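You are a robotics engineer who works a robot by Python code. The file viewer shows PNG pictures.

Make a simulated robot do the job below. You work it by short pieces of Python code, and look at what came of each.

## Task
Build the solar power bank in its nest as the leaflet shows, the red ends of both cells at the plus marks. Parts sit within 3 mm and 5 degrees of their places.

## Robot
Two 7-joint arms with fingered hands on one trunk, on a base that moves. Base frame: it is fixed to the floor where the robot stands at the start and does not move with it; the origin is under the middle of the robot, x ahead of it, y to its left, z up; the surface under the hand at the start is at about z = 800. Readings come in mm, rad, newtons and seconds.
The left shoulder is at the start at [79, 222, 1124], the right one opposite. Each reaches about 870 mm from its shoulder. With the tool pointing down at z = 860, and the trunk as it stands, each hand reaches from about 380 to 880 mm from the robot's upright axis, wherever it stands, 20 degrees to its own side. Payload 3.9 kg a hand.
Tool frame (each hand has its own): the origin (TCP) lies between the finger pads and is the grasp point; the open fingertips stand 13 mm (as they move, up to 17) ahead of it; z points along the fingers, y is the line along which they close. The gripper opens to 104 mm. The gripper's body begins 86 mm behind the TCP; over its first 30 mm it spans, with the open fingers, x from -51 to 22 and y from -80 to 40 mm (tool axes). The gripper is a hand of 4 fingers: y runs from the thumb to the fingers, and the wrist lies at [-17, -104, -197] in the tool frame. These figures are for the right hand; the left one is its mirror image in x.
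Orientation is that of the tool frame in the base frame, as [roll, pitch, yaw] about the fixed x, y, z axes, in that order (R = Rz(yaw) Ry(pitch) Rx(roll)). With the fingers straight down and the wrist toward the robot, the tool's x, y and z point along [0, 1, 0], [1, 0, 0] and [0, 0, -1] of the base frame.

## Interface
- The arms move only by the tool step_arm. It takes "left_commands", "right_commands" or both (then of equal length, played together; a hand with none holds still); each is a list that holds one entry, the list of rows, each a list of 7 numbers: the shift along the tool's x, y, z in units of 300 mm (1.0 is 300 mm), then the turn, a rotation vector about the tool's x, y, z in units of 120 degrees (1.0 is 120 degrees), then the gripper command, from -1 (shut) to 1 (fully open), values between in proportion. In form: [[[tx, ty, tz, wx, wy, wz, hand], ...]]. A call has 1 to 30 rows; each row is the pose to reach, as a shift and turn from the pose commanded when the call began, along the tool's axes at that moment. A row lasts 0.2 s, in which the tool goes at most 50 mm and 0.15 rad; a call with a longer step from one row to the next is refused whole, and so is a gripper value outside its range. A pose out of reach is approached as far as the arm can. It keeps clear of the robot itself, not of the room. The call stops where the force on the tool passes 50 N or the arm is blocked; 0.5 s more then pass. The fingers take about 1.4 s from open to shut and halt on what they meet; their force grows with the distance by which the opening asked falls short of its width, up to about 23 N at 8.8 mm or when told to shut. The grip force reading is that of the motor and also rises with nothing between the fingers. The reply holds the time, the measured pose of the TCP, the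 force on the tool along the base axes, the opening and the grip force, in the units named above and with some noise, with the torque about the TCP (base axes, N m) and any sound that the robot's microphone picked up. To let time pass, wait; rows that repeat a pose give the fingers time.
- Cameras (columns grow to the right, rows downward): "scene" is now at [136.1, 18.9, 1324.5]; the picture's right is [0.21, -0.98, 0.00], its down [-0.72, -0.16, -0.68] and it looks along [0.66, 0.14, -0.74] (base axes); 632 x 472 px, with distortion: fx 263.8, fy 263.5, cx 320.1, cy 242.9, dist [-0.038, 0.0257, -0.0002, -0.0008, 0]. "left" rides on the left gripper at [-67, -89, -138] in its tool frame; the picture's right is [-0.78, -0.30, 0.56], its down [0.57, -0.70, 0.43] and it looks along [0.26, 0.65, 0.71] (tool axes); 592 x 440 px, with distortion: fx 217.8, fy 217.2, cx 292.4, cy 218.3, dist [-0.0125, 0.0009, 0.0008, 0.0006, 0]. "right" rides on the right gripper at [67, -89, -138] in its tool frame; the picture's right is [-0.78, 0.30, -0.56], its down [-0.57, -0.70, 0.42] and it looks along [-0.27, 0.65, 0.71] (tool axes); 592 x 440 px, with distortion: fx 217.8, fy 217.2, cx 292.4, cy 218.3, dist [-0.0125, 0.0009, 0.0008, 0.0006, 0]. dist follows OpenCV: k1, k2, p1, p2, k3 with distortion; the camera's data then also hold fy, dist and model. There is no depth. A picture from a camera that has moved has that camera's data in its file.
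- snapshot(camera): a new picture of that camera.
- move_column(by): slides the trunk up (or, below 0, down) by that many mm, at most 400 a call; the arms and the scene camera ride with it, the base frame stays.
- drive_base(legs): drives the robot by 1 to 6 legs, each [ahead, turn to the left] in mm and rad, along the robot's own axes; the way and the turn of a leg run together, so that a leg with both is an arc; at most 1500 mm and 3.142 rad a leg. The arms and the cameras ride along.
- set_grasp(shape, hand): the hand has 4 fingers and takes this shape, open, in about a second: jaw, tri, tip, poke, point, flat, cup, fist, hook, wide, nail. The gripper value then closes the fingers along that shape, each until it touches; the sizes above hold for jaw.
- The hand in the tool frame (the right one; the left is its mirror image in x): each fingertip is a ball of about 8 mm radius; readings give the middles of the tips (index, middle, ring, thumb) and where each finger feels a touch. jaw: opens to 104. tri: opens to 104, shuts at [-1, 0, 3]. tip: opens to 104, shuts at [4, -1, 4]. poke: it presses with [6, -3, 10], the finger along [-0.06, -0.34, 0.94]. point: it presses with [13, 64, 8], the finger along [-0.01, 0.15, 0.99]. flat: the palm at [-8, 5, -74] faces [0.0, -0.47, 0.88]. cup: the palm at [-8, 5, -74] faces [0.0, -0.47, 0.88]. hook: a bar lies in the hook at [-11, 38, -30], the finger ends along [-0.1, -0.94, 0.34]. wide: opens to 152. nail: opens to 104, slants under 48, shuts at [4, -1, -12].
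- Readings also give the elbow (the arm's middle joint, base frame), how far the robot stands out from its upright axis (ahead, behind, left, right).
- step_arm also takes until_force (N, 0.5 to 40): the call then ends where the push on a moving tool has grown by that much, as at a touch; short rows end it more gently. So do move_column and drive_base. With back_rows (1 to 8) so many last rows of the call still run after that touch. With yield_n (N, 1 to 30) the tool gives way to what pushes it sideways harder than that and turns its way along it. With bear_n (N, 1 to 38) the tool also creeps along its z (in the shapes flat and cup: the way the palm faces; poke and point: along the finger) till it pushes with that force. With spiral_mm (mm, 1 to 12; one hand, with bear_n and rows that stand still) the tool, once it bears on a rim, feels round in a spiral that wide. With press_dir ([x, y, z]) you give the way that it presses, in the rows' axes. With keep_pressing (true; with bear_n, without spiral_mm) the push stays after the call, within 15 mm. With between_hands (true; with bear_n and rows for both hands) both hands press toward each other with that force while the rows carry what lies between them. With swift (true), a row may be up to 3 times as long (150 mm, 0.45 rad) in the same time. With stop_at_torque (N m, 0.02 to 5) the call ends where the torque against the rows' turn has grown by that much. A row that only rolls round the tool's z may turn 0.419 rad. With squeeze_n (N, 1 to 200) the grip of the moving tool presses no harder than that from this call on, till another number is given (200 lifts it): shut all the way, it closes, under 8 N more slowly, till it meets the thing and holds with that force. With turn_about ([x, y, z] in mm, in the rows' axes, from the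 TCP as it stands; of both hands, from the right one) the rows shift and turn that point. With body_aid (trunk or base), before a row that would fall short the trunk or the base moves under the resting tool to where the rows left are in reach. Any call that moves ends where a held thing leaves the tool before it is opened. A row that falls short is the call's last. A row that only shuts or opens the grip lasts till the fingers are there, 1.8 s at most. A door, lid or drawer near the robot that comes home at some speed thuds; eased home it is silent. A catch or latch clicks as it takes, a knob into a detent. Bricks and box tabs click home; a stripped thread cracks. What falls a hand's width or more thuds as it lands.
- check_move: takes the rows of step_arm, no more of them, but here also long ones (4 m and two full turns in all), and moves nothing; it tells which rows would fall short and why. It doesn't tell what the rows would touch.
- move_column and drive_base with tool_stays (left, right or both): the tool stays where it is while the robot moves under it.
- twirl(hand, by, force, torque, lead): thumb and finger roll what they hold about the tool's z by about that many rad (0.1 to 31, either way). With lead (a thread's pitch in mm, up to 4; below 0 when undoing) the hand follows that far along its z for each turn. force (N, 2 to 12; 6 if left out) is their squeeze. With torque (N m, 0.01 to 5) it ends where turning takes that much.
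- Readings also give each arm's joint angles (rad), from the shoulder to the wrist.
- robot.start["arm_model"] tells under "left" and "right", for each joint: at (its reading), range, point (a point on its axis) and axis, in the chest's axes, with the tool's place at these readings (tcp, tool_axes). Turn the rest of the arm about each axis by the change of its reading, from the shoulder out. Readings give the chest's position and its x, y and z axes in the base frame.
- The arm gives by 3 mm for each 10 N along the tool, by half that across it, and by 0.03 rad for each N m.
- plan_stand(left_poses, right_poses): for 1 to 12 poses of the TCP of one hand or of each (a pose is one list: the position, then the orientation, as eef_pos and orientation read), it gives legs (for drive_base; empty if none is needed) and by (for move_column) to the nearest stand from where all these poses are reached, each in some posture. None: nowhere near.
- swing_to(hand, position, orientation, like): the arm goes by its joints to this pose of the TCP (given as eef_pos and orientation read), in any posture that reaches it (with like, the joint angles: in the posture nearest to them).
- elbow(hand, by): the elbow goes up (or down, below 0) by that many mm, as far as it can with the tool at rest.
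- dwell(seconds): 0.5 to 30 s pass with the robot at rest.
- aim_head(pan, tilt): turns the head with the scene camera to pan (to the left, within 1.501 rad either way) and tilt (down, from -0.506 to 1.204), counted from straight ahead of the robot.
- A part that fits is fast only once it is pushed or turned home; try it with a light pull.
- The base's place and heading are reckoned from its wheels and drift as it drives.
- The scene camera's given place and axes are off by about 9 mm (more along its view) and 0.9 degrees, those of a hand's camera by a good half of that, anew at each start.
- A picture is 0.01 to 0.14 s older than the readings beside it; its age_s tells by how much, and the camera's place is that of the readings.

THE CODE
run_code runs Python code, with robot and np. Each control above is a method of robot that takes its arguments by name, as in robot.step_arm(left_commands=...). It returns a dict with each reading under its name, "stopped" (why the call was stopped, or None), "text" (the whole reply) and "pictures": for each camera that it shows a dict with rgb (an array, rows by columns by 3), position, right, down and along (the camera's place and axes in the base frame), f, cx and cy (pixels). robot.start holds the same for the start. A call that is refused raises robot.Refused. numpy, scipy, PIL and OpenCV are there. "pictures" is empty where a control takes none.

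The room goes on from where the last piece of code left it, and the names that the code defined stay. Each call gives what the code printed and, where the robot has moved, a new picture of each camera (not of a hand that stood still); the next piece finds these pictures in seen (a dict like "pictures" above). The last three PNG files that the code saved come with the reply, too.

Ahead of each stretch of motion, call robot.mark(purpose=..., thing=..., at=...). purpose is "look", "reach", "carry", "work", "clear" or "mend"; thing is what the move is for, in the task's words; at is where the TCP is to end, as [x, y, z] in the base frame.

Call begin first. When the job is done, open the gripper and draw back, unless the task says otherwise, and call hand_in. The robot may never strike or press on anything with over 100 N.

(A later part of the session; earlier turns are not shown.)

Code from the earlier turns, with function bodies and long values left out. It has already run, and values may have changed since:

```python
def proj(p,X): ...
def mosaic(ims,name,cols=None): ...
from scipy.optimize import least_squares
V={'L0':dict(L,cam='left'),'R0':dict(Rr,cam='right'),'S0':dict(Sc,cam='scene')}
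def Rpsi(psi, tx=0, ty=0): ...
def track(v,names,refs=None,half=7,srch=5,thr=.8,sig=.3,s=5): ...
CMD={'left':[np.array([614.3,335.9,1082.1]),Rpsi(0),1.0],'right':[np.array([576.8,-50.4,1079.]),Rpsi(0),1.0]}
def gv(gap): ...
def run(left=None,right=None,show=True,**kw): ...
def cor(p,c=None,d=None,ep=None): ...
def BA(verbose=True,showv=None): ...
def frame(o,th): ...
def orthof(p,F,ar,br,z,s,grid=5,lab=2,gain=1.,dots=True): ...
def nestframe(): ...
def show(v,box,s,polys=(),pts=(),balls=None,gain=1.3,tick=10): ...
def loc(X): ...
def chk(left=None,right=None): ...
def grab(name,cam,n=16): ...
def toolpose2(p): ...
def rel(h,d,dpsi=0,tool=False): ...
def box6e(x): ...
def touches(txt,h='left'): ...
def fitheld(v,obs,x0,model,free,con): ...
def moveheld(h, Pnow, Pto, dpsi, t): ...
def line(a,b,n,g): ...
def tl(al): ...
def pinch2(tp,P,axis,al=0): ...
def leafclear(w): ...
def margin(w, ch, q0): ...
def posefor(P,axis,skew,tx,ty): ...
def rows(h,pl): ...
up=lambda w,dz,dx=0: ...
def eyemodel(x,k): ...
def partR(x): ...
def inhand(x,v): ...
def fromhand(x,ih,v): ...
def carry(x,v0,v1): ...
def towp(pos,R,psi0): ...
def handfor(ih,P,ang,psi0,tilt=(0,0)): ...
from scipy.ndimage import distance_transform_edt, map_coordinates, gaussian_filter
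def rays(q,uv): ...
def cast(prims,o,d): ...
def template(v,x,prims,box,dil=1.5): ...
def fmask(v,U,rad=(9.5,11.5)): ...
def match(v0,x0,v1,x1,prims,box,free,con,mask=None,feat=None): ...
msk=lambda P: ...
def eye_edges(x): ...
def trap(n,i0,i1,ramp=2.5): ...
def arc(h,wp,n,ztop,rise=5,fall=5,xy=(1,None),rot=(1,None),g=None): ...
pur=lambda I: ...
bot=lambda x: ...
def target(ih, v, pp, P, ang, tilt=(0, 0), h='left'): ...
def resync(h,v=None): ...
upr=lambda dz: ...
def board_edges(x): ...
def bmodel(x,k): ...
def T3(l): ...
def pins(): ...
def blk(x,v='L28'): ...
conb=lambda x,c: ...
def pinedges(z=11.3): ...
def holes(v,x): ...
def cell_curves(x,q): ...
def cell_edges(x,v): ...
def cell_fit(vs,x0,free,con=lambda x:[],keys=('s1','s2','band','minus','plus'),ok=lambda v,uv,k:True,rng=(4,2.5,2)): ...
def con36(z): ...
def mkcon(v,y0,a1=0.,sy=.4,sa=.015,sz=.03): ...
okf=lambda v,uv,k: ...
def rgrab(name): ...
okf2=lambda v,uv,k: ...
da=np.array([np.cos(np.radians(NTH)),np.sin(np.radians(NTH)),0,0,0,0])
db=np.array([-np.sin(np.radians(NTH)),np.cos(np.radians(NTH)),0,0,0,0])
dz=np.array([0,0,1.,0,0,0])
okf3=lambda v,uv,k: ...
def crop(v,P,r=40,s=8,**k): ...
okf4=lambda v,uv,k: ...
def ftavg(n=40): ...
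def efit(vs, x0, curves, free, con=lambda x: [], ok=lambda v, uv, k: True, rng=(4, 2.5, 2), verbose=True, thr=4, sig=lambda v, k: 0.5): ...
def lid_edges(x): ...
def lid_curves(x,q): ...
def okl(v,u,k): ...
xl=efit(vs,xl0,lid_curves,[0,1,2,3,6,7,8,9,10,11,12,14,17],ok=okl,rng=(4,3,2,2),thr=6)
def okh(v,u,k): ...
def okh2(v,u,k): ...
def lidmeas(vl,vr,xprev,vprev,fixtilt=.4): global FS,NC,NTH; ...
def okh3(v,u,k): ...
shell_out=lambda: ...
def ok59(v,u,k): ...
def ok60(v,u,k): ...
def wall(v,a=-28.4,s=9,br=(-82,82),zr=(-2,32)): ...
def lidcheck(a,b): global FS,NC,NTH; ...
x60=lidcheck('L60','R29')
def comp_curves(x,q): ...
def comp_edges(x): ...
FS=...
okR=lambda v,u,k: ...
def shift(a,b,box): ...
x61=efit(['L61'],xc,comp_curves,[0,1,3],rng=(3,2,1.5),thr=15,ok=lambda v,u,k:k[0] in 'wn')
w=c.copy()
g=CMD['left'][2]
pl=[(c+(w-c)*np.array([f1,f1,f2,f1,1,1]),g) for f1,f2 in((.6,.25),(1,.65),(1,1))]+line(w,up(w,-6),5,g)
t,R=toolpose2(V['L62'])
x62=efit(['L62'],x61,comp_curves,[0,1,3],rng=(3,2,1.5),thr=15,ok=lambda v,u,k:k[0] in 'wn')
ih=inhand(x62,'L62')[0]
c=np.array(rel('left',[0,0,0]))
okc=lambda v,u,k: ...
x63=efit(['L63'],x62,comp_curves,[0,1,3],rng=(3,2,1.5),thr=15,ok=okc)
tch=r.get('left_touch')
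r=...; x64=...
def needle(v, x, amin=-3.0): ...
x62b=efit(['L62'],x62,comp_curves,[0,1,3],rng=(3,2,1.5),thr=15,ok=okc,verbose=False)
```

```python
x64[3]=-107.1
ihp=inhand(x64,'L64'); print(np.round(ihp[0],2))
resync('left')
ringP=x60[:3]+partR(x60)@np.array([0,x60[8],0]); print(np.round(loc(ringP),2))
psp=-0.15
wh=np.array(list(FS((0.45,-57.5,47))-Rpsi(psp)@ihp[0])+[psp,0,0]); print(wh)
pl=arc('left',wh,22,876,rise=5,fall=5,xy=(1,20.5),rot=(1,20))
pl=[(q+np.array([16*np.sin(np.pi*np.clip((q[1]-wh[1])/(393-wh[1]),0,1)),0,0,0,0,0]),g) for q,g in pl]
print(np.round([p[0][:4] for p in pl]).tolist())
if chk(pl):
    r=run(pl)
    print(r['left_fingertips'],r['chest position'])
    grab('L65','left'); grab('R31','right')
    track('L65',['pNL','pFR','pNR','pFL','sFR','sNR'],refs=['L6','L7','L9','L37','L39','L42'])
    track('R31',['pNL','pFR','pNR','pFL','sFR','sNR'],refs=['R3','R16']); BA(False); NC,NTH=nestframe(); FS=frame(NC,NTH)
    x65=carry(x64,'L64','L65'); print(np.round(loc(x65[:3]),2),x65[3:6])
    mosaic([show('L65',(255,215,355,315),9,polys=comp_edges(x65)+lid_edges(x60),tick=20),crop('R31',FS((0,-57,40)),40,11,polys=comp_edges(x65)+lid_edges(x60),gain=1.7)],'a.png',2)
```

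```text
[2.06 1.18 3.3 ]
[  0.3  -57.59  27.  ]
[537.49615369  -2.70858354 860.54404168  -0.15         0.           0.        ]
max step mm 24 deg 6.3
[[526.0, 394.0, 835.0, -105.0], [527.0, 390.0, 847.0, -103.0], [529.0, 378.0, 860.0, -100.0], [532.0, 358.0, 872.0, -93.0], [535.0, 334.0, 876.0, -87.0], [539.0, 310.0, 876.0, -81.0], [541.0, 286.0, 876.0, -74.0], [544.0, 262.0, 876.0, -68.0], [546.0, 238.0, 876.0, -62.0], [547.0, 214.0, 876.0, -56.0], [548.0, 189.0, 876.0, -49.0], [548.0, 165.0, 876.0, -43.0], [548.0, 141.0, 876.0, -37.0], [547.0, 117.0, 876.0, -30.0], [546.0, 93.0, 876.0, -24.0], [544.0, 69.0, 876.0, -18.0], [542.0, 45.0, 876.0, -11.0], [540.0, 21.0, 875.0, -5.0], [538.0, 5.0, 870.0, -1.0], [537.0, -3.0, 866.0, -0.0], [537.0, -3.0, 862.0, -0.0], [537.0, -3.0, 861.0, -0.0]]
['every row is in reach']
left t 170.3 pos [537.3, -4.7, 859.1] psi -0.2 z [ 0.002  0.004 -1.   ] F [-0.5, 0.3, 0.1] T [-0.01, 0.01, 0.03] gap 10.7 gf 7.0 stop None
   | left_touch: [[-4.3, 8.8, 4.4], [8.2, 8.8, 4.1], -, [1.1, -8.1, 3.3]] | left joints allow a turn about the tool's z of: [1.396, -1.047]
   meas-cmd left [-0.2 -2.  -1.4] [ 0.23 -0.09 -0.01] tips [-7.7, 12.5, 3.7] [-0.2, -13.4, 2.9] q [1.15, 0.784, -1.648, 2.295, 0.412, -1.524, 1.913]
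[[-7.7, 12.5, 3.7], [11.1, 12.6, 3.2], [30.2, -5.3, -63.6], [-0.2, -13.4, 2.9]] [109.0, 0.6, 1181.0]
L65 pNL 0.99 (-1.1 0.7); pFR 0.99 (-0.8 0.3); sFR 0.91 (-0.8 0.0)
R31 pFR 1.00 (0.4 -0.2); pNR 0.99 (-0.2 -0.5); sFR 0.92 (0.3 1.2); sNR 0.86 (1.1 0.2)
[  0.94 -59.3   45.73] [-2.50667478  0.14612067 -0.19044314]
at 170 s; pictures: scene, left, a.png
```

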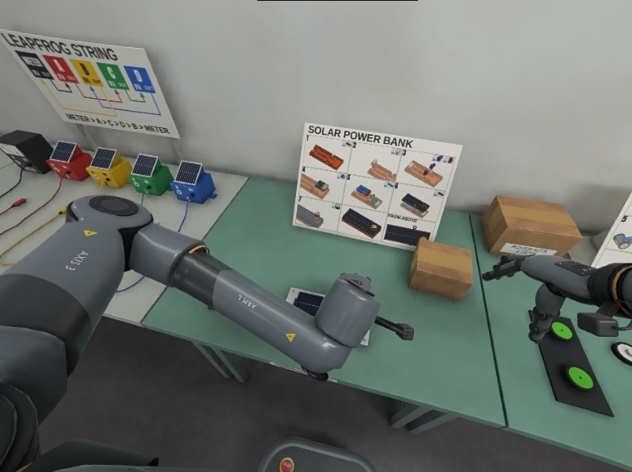

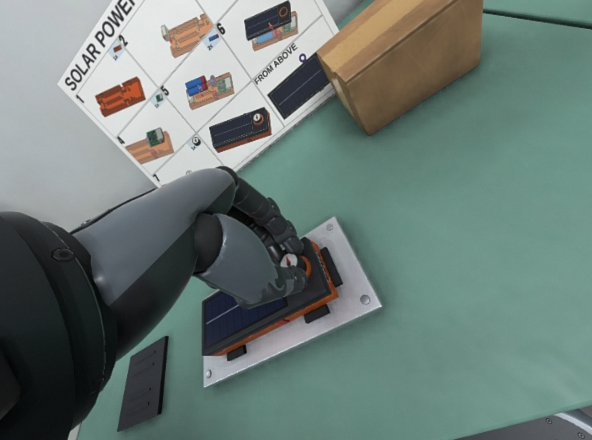

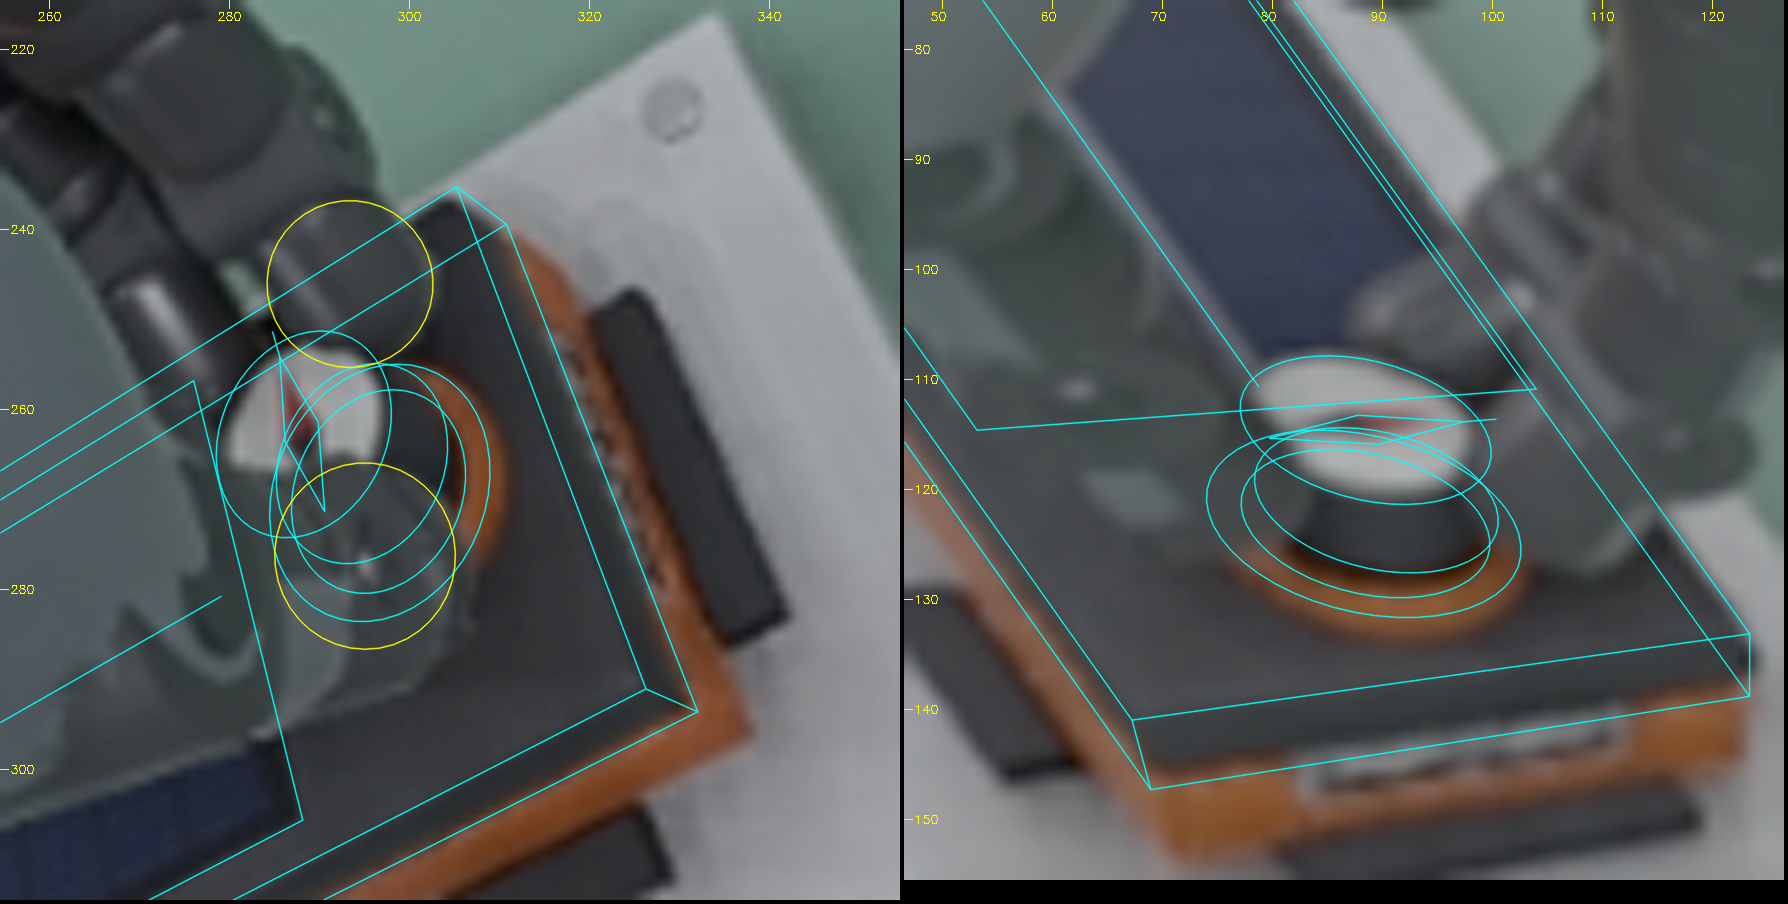

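```python
def ok65(v,u,k):
    if v=='L65': return (k=='ro' and u[0]>303 and 254<u[1]<275) or (k=='ri' and u[0]>304.5 and 260<u[1]<270) or (k in('l+','l-') and u[0]<232 and u[1]>312) or k=='b+' or (k=='p0' and u[1]>297)
    if v=='R31': return (k in('ro',) and u[1]>129)
    return k in('ro','ri','l+','l-','b+') or (k=='a+' and not 98<u[1]<113)
x65l=efit(['L65','R30','R31'],x60,lid_curves,[0,1,2,3,4],ok=ok65,rng=(2.5,2,2),thr=4); print(np.round(loc(x65l[:3]),2))
ringP=x65l[:3]+partR(x65l)@np.array([0,x65l[8],3.5]); print('ring',np.round(loc(ringP),2))
def okc2(v,u,k):
    if k!='w': return False
    if v[0]=='L': return u[1]<265
    return not(u[0]<83 and u[1]>112.5)
x65b=efit(['L65','R31'],x65,comp_curves,[0,1,2],rng=(2.5,2,1.5),thr=12,ok=okc2); print(np.round(loc(x65b[:3]),2),np.round(inhand(x65b,'L65')[0],2))
print(needle('L65',x65b,-2.5),needle('R31',x65b,-3))
mosaic([show('L65',(270,240,330,300),14,polys=comp_edges(x65b)+lid_edges(x65l)[6:8],balls=[],gain=1.6),crop('R31',FS((0,-57,36)),24,18,polys=comp_edges(x65b)+lid_edges(x65l)[6:8],gain=1.7)],'a.png',2)
```

```text
efit [540.71, 54.9, 838.44, -2.57, -0.05, -0.02, 28.72, 74.46, -56.52, 12.93, 10.23, 3.5, 11.03, 25.0, -37.32, 71.0, 0.3, 0.86] 
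   L65.b+:11/0.2 L65.ro:9/-0.7 L65.ri:5/-0.2 L65.l+:5/0.2 L65.l-:6/-0.4 L65.p0:2/0.0 R30.a+:20/0.1 R30.b+:10/-0.3 R30.ro:36/-0.3 R30.ri:36/-0.3 R30.l+:20/0.1 R30.l-:20/0.7 R31.ro:9/-1.3
[ 0.01 -1.91 28.17]
ring [  0.01 -58.43  31.72]
efit [538.13, -2.84, 857.14, -2.51, 0.15, -0.19, 9.92, 10.1, 8.61, 8.47, 1.96] 
   L65.w:18/0.1 R31.w:26/0.0
[  0.03 -59.71  46.87] [1.69 0.25 2.16]
(np.float64(-1.2120605939747036), array([-0.18, -0.17]), 8.5) (np.float64(-2.8465810905897664), array([-0.07,  0.23]), 3.2)
at 170 s; pictures: a.png
```

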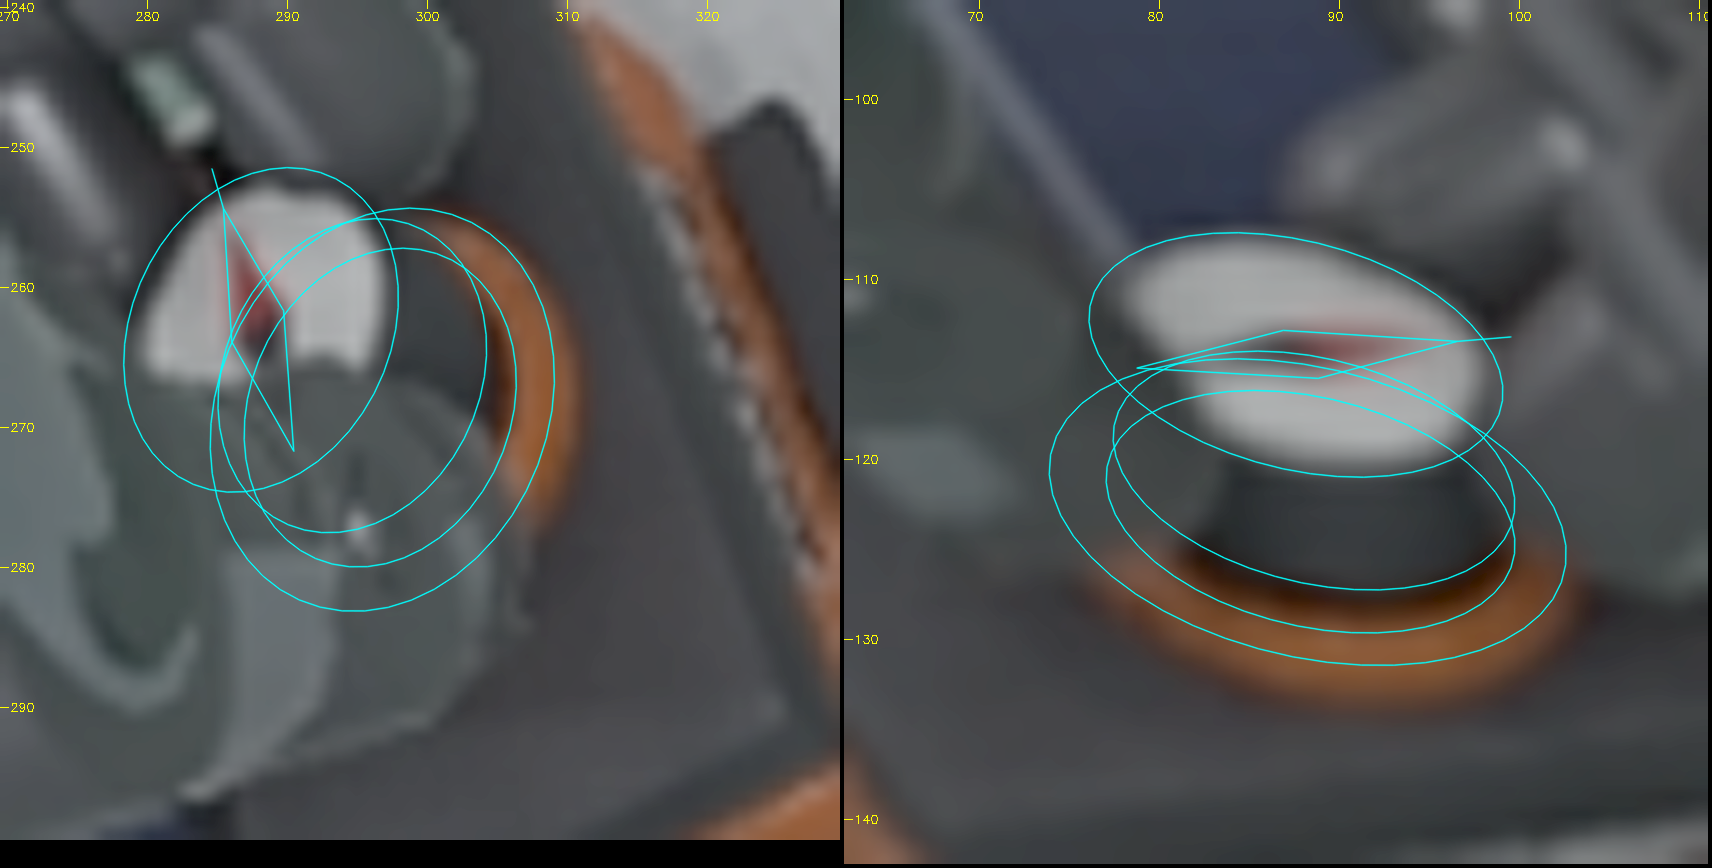

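```python
c=np.array(rel('left',[0,0,0]))
w1=c+1.9*db-0.05*da-3.3*dz
r=run([(c+(w1-c)*np.array([.7,.7,.4,1,1,1]),-1),(w1,-1)],until_force=2)
def compmeas(vl,vr,xprev,vprev):
    global NC,NTH,FS
    grab(vl,'left'); rgrab(vr,'R31')
    track(vl,['pNL','pFR','pNR','pFL','sFR','sNR'],refs=['L6','L7','L9','L37','L39','L42'])
    track(vr,['pNL','pFR','pNR','pFL'],refs=['R3','R16']); BA(False); NC,NTH=nestframe(); FS=frame(NC,NTH)
    x0=carry(xprev,vprev,vl); print('carried',np.round(loc(x0[:3]),2),np.round(x0[3:6],2))
    uc=proj(cor(V[vr]),x0[:3])
    ok=lambda v,u,k: k=='w' and ((u[1]<264.5) if v[0]=='L' else not(u[0]<uc[0]-4.5 and u[1]>uc[1]-2))
    x=efit([vl,vr],x0,comp_curves,[0,1,2],rng=(2.5,2,1.5),thr=12,ok=ok); print(np.round(loc(x[:3]),2),np.round(inhand(x,vl)[0],2))
    xr=np.array(list(FS((0.3,-1.05,27.4)))+[NTH,0,0]+list(xl[6:]))
    mosaic([show(vl,(270,240,330,300),14,polys=comp_edges(x)+lid_edges(xr)[6:8],balls=[],gain=1.8),crop(vr,FS((0,-57,36)),24,18,polys=comp_edges(x)+lid_edges(xr)[6:8],gain=1.9)],'a.png',2)
    return x
x66=compmeas('L66','R32',x65b,'L65')
```

```text
left t 171.2 pos [537.7, -1.8, 856.8] psi -0.2 z [ 0.002  0.004 -1.   ] F [-0.1, 0.1, 0.7] T [0.0, 0.01, 0.02] gap 9.2 gf 7.3 stop None
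   | left_touch: [[-4.4, 9.9, 3.9], [8.1, 8.7, 3.5], -, [0.8, -7.8, 4.3]] | left joints allow a turn about the tool's z of: [1.396, -1.047]
   meas-cmd left [ 0.2 -1.  -0.4] [ 0.23 -0.09 -0.01] tips [-7.7, 12.5, 3.7] [-0.2, -13.4, 2.9] q [1.143, 0.787, -1.653, 2.293, 0.403, -1.518, 1.913]
L66 pNL 0.99 (-0.4 1.5); pFR 0.99 (0.2 0.9); sFR 0.91 (-0.0 0.6)
R32 pFR 1.00 (0.0 -0.2); pNR 0.99 (-0.5 -0.5)
carried [ -0.33 -57.65  44.12] [-2.56  0.11 -0.2 ]
efit [537.99, -0.63, 854.28, -2.56, 0.11, -0.2, 9.92, 10.1, 8.61, 8.47, 1.96] 
   L66.w:18/0.1 R32.w:26/0.0
[ -0.21 -57.51  43.99] [1.8  0.4  2.32]
at 171 s; pictures: scene, a.png
```

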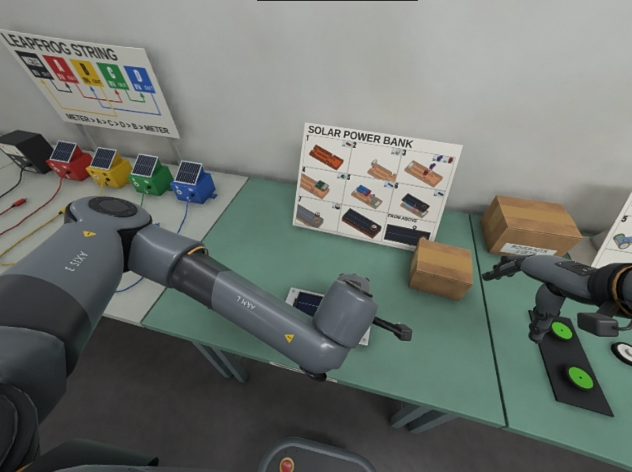

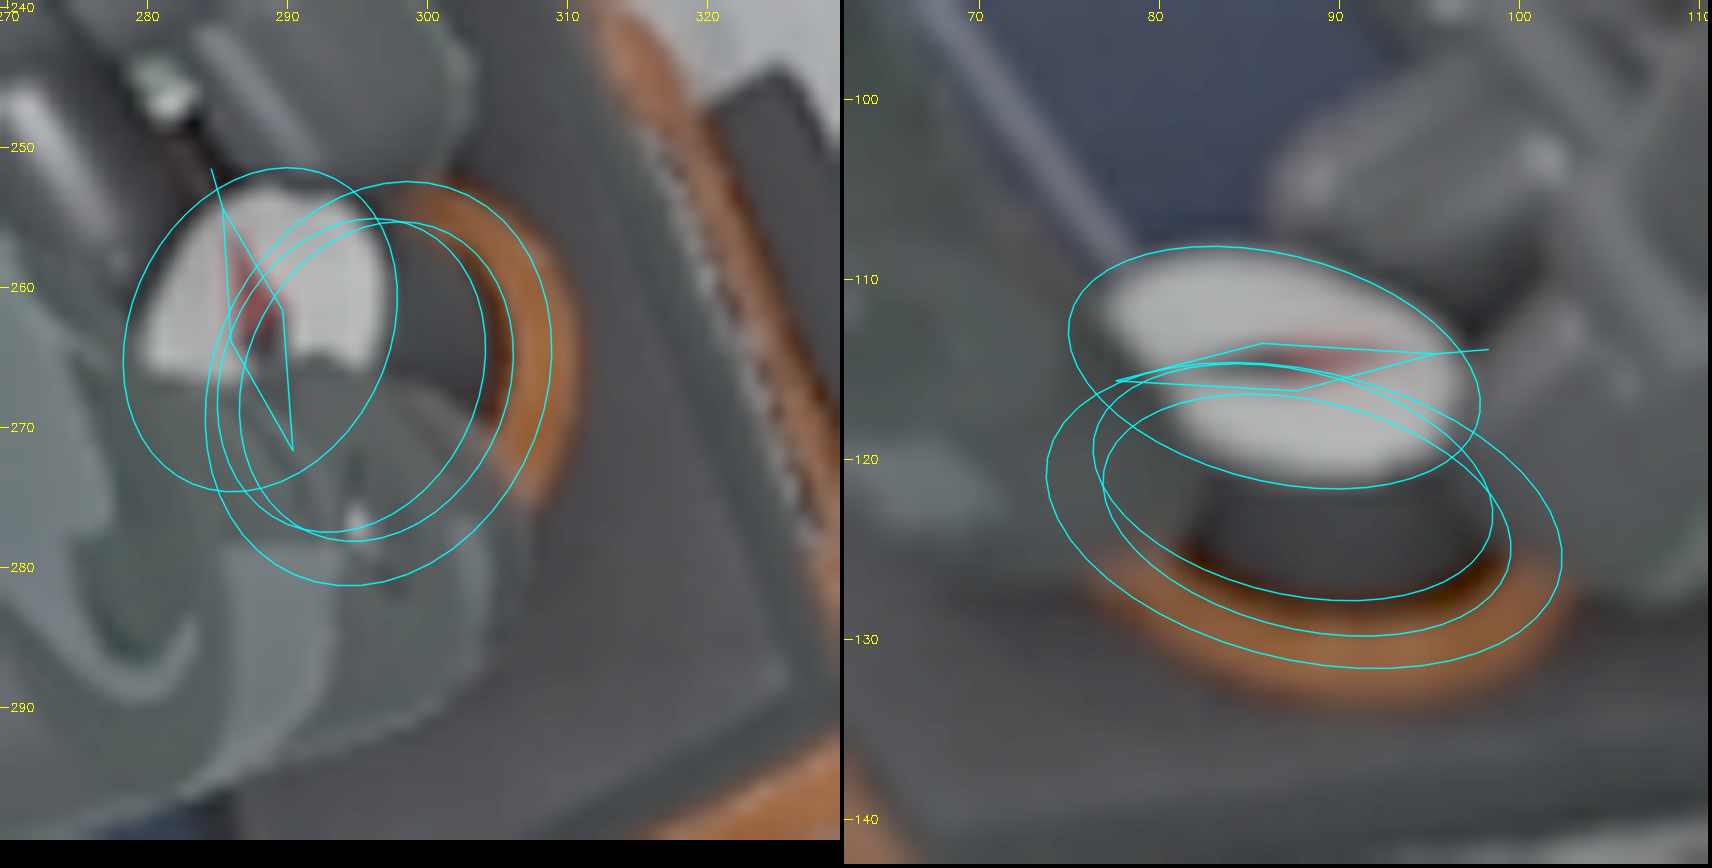

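```python
c=np.array(rel('left',[0,0,0]))
w1=c+.6*da
pl=[(w1-.6*dz,-1)]+line(w1-.6*dz,w1-7.6*dz,6,-1)
r=run(pl,until_force=2.2)
x67=compmeas('L67','R33',x66,'L66')
```

```text
left t 172.9 pos [539.2, -2.1, 854.4] psi -0.2 z [ 0.002  0.004 -1.   ] F [-1.2, 0.6, 1.0] T [-0.01, 0.0, -0.02] gap 8.5 gf 7.6 stop stopped in row 6 (left hand): the force on the tool changed by as much as was asked; the commanded pose now lies on the row's line, as far along as the tool got
   | left_touch: [[-4.6, 9.1, 3.7], [8.3, 9.2, 5.2], -, [0.5, -8.1, 4.2]] | left joints allow a turn about the tool's z of: [1.571, -1.222] | stopped in row 6 (left hand): the force on the tool changed by as much as was asked; the commanded pose now lies on the row's line, as far along as the tool got
   meas-cmd left [0. 0. 0.] [ 0.23 -0.09 -0.01] tips [-7.7, 12.5, 3.7] [-0.6, -14.2, 4.9] q [1.138, 0.787, -1.656, 2.285, 0.394, -1.511, 1.911]
L67 pNL 0.99 (-0.3 1.3); pFR 0.99 (0.4 0.3); sFR 0.90 (0.2 0.1)
R33 pFR 1.00 (0.1 -0.2); pNR 0.99 (-0.3 -0.5)
carried [  0.76 -57.07  40.61] [-2.55  0.12 -0.12]
efit [538.52, -0.47, 851.36, -2.55, 0.12, -0.12, 9.92, 10.1, 8.61, 8.47, 1.96] 
   L67.w:18/0.1 R33.w:26/-0.1
[  0.32 -57.33  41.04] [ 1.57 -0.03  1.91]
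at 173 s; pictures: scene, left, a.png
```

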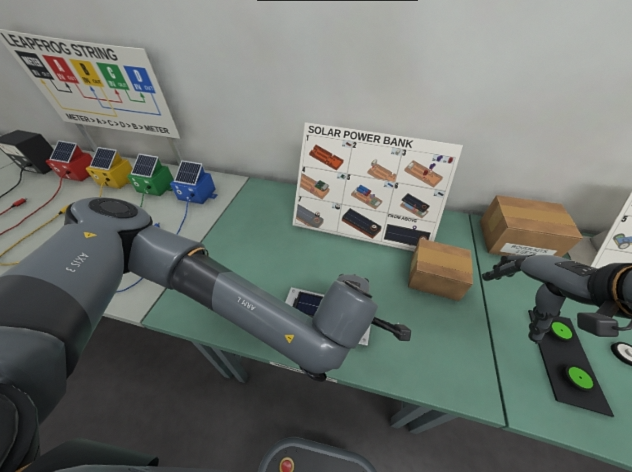

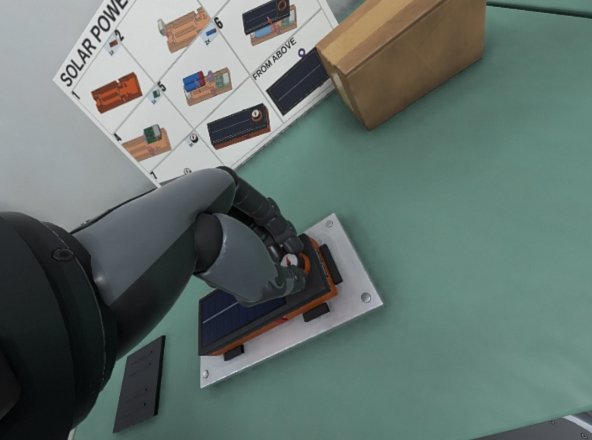

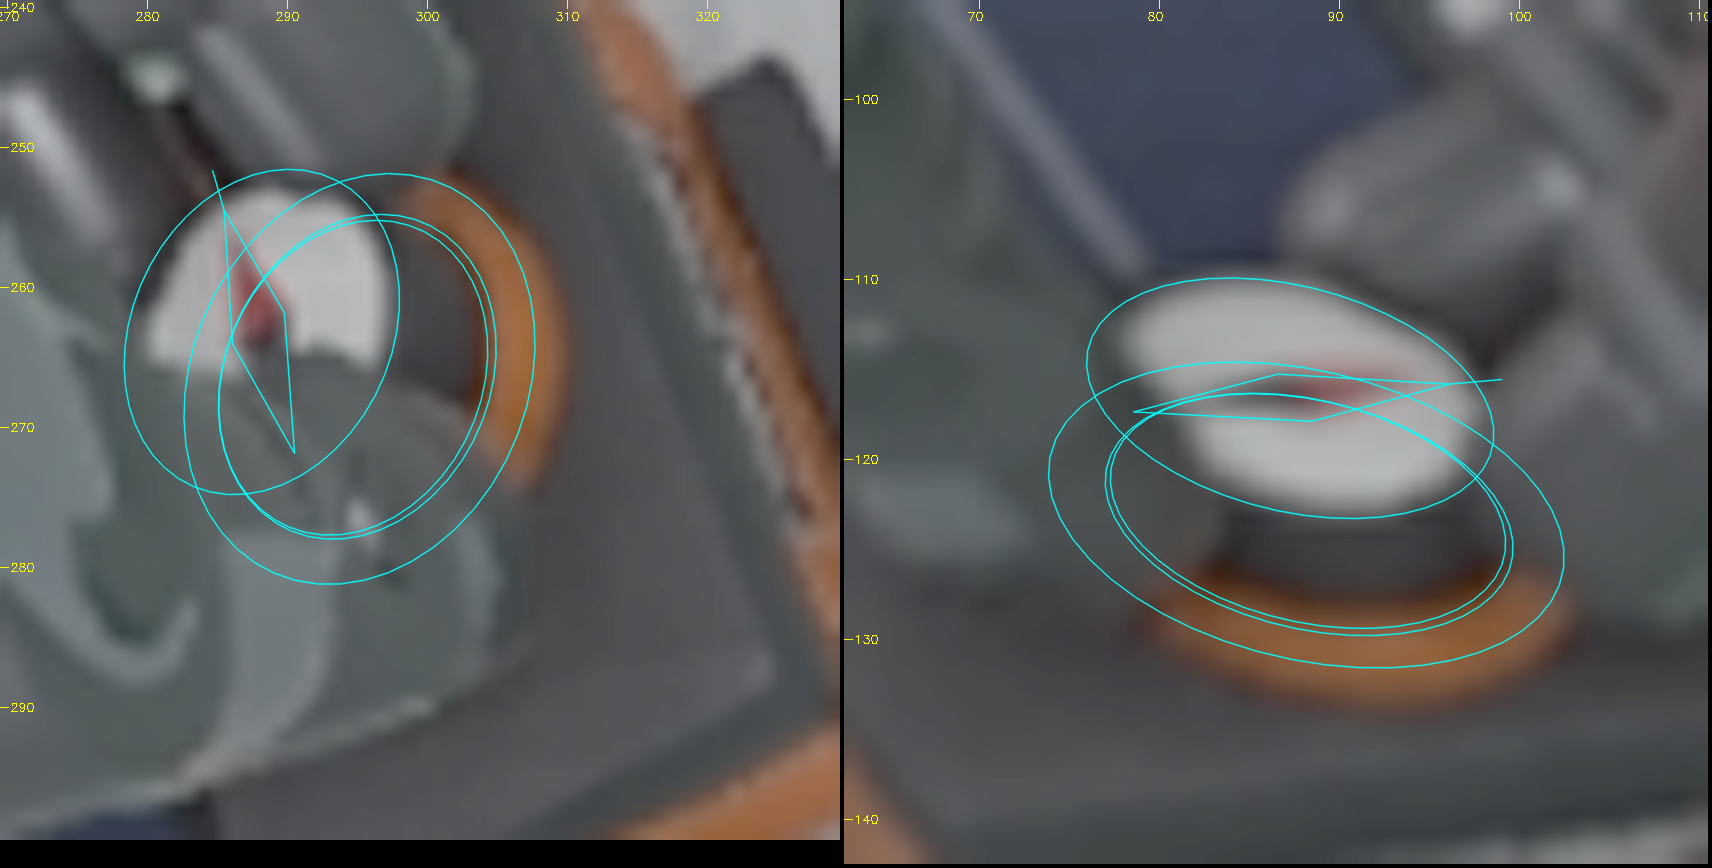

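```python
resync('left'); c=np.array(rel('left',[0,0,0]))
t,R=toolpose2(V['L67']); off=t-c[:3]; print(off)
g1=gv(24)
# shut tips: lowest points near tool (1,-1.5); stay 3 mm over the compass
wa=np.array(list(FS((0.3,-57.5,41.0))+[0,0,13+3]-Rpsi(c[3])@np.array([1.5,-.5,0])-off)+[c[3],0,0]); print(wa,c)
robot.mark(purpose='work',thing='press the compass home',at=list(wa[:3]-[0,0,6.5]))
pl=[(c,g1),(c+1*dz,g1),(c+6*dz,g1),(c+(wa-c)*np.array([.5,.5,.88,.5,.5,.5]),g1),(wa,g1)]
r=run(pl,squeeze_n=200)
grab('L68','left'); rgrab('R34','R31')
track('L68',['pNL','pFR','pNR','pFL','sFR','sNR'],refs=['L6','L7','L9','L37','L39','L42'])
track('R34',['pNL','pFR','pNR','pFL'],refs=['R3','R16']); BA(False); NC,NTH=nestframe(); FS=frame(NC,NTH)
x68=efit(['L68','R34'],x67-np.array([0,0,1]+[0]*8),comp_curves,[0,1,2,3],rng=(3,2,1.5),thr=12,ok=okc); print(np.round(loc(x68[:3]),2))
print(needle('L68',x68,-8),needle('R34',x68,-8))
xr=np.array(list(FS((0.3,-1.05,27.4)))+[NTH,0,0]+list(xl[6:]))
mosaic([show('L68',(270,240,330,300),14,polys=comp_edges(x68)[:1],balls=[],gain=1.8),crop('R34',FS((0,-57,36)),24,18,polys=comp_edges(x68)[:1],gain=1.9)],'a.png',2)
```

```text
[-0.65894535  0.05217671 -1.13200914]
[539.64155945  -2.19616389 868.45488308  -0.16040022   0.           0.        ] [539.2         -2.1        854.4         -0.16040022  -0.09125505   0.22918194]
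left t 175.1 pos [538.0, -2.6, 867.7] psi -0.2 z [ 0.002  0.004 -1.   ] F [1.2, 0.9, 0.1] T [0.04, 0.0, 0.0] gap 25.9 gf 0.1 stop None
   | left joints allow a turn about the tool's z of: [1.396, -1.047]
   meas-cmd left [-1.6 -0.4 -0.8] [ 0.23 -0.09 -0.  ] tips [-8.8, 20.1, 4.1] [0.8, -20.8, 3.6] q [1.15, 0.798, -1.627, 2.311, 0.428, -1.532, 1.899]
L68 pNL 0.99 (0.4 0.7); pFR 0.99 (0.4 -0.3); sFR 0.93 (0.4 -0.8)
R34 pFR 1.00 (-0.0 -0.3); pNR 0.99 (-0.5 -0.5)
efit [538.61, -1.28, 852.23, -7.42, 0.12, -0.12, 9.92, 10.1, 8.61, 8.47, 1.96] 
   L68.w:27/0.3 L68.n11:6/0.0 L68.n1-1:6/-0.0 L68.n-11:5/0.2 L68.n-1-1:6/-0.1 R34.w:32/-0.1 R34.n11:5/-0.4 R34.n1-1:6/-0.2 R34.n-11:6/-0.5 R34.n-1-1:5/-0.0
[  0.44 -58.12  41.89]
(np.float64(-6.313605192245451), array([ 0.21, -0.05]), 17.2) (np.float64(-5.429764363056399), array([0.36, 0.27]), 3.9)
at 175 s; pictures: scene, left, a.png
```

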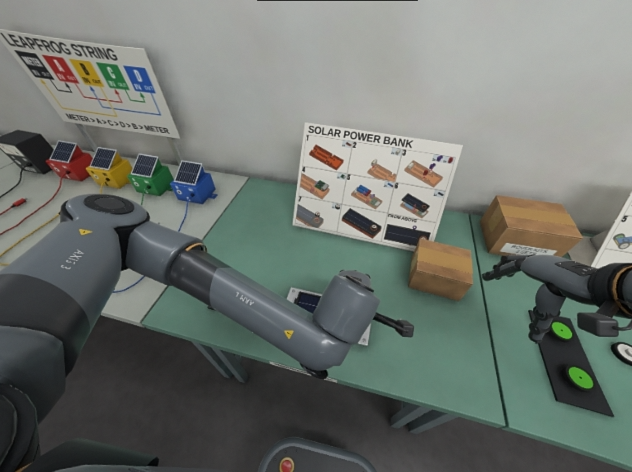

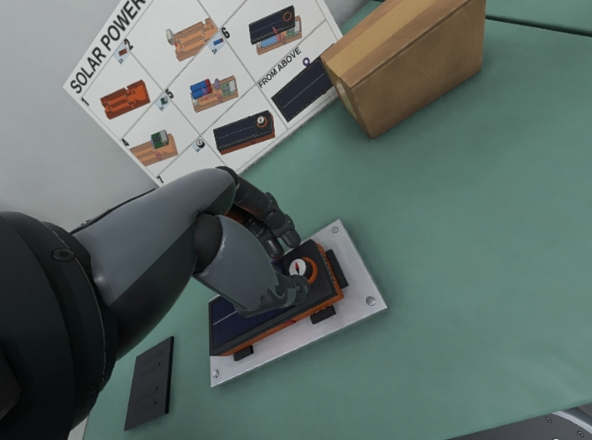

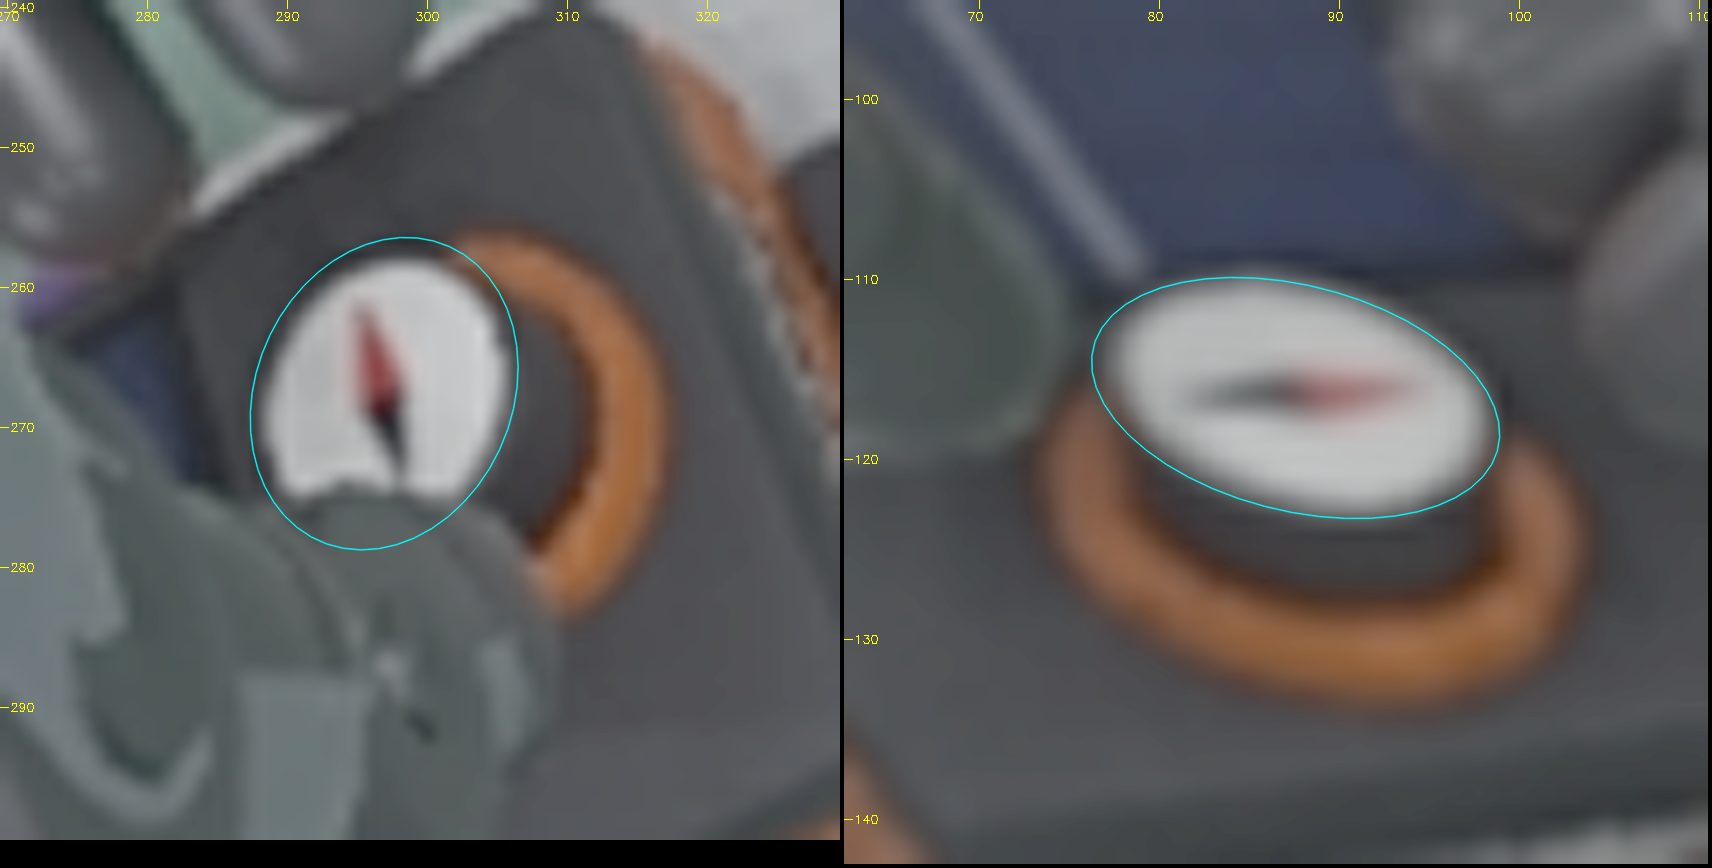

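```python
okd=lambda v,u,k:(k[0] in 'wn') and (v[0]!='L' or u[1]<272.5)
x68b=efit(['L68','R34'],x68,comp_curves,[0,1,2,3,4,5],rng=(2,1.5),thr=12,ok=okd); print(np.round(loc(x68b[:3]),2))
x68c=efit(['L68','R34'],x68,comp_curves,[0,1,2,3],rng=(2,1.5),thr=12,ok=okd); print(np.round(loc(x68c[:3]),2))
for am in(-3,-4.5): print(needle('L68',x68c,am),needle('R34',x68c,am))
print(needle('R34',x68c,-8), 'R33',needle('R33',x67,-3),'R32',needle('R32',x66,-3),'R31',needle('R31',x65b,-3))
mosaic([orthof(V[v],FS,(-14,14),(-72,-44),loc(x68c[:3])[2],24,grid=5,gain=1.2) for v in('L68','R34')],'a.png',2)
```

```text
efit [538.67, -1.17, 852.11, -6.73, 2.05, 2.25, 9.92, 10.1, 8.61, 8.47, 1.96] 
   L68.w:21/0.2 L68.n11:6/0.1 L68.n1-1:6/-0.0 L68.n-11:4/0.3 L68.n-1-1:5/-0.1 R34.w:32/-0.1 R34.n11:5/-0.4 R34.n1-1:6/-0.1 R34.n-11:6/-0.4 R34.n-1-1:5/-0.1
[  0.5  -58.    41.78]
efit [538.63, -1.19, 852.14, -8.28, 0.12, -0.12, 9.92, 10.1, 8.61, 8.47, 1.96] 
   L68.w:21/0.2 L68.n11:6/0.0 L68.n1-1:6/-0.0 L68.n-11:4/0.3 L68.n-1-1:5/-0.1 R34.w:32/-0.1 R34.n11:5/-0.4 R34.n1-1:6/-0.2 R34.n-11:6/-0.4 R34.n-1-1:5/-0.0
[  0.46 -58.03  41.8 ]
(np.float64(-6.730022622707173), array([-0.29, -0.07]), 5.5) (np.float64(-5.515787485070808), array([0.31, 0.26]), 2.5)
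(np.float64(-6.131302106978882), array([-0.13, -0.09]), 6.3) (np.float64(-5.953648639571354), array([0.3 , 0.27]), 2.7)
(np.float64(-5.476897505210593), array([0.36, 0.27]), 3.9) R33 (np.float64(0.510327334201317), array([0.65, 0.38]), 3.1) R32 (np.float64(-0.25637114094955527), array([0.3 , 0.27]), 2.6) R31 (np.float64(-2.925766566843615), array([0.04, 0.27]), 3.2)
at 175 s; pictures: a.png
```

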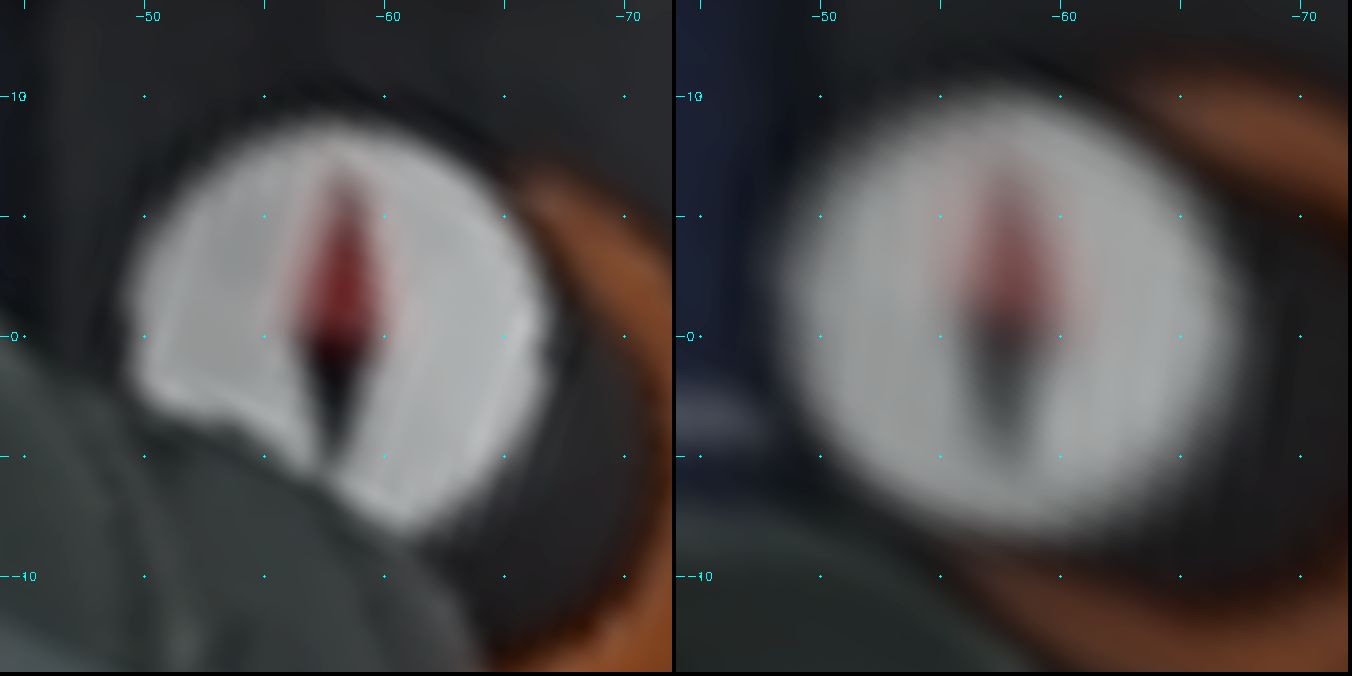

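```python
t,R=toolpose2(V['L68']); c=np.array(rel('left',[0,0,0])); off=t-c[:3]; print(off,np.round(loc(t),2))
wa=np.array(list(FS((0.4,-57.6,41.5+3.2))-Rpsi(c[3],3,0)@np.array([1.6,-.2,13])-off)+[c[3],3,0]); print(wa,c)
r=run([(wa,CMD['left'][2]),(wa,-1)],squeeze_n=200); print(r['left_fingertips'])
grab('L69','left'); rgrab('R35','R31'); t,R=toolpose2(V['L69']); print(np.round(loc(t+R@np.array([1.6,-.2,13])),2))
mosaic([show('L69',(270,240,330,300),14,polys=comp_edges(x68c)[:1],gain=1.8),crop('R35',FS((0,-57,40)),24,18,polys=comp_edges(x68c)[:1],gain=1.9)],'b.png',2)
e=loc(t+R@np.array([1.6,-.2,13]))[:2]-[0.4,-57.6]
if not r['stopped'] and np.abs(e).max()<1.8:
    r=run([(wa,-1)]*8,bear_n=12); print(r['left_fingertips'])
    grab('L70','left'); grab('R36','right')
    mosaic([show('L70',(270,240,330,300),14,balls=[],gain=1.8),crop('R36',FS((0,-57,36)),24,18,gain=1.9)],'a.png',2)
```

```text
[-0.69153568 -0.48012855 -1.17286017] [  0.85 -59.5   56.94]
[540.15393052  -1.87880409 869.18345237  -0.16040022   3.           0.        ] [539.64155945  -2.19616389 868.45488308  -0.16040022   0.           0.        ]
left t 177.0 pos [539.1, -2.1, 867.0] psi -0.2 z [-0.051 -0.001 -0.999] F [0.5, 0.4, -0.4] T [-0.01, -0.01, 0.05] gap 0.0 gf 23.2 stop None
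   | left joints allow a turn about the tool's z of: [1.396, -1.222]
   meas-cmd left [-1.1 -0.2 -2.2] [-0.06 -0.1  -0.06] tips [-6.8, 4.1, 3.8] [0.2, -5.9, 1.8] q [1.152, 0.806, -1.593, 2.3, 0.503, -1.508, 1.868]
[[-6.8, 4.1, 3.8], [11.7, 1.4, 3.8], [30.2, -6.7, -54.5], [0.2, -5.9, 1.8]]
[  0.42 -57.24  44.29]
left t 178.7 pos [540.2, -1.4, 861.1] psi -0.3 z [-0.044 -0.002 -0.999] F [-1.5, 1.3, 11.5] T [0.01, -0.02, 0.02] gap 0.0 gf 23.0 stop None
   | left_mean force: [0.34, 0.8, 8.99] | right_mean force: [0.02, -0.02, -0.03] | left joints allow a turn about the tool's z of: [1.396, -1.222] | heard: snap
   meas-cmd left [0. 0. 0.] [-0.12 -0.5  -0.11] tips [-6.8, 4.1, 3.8] [0.2, -4.0, 2.6] q [1.138, 0.801, -1.606, 2.288, 0.473, -1.497, 1.871]
[[-6.8, 4.1, 3.8], [10.7, -0.3, 2.0], [30.2, -4.9, -63.9], [0.2, -4.0, 2.6]]
at 179 s; pictures: scene, left, b.png, a.png
```

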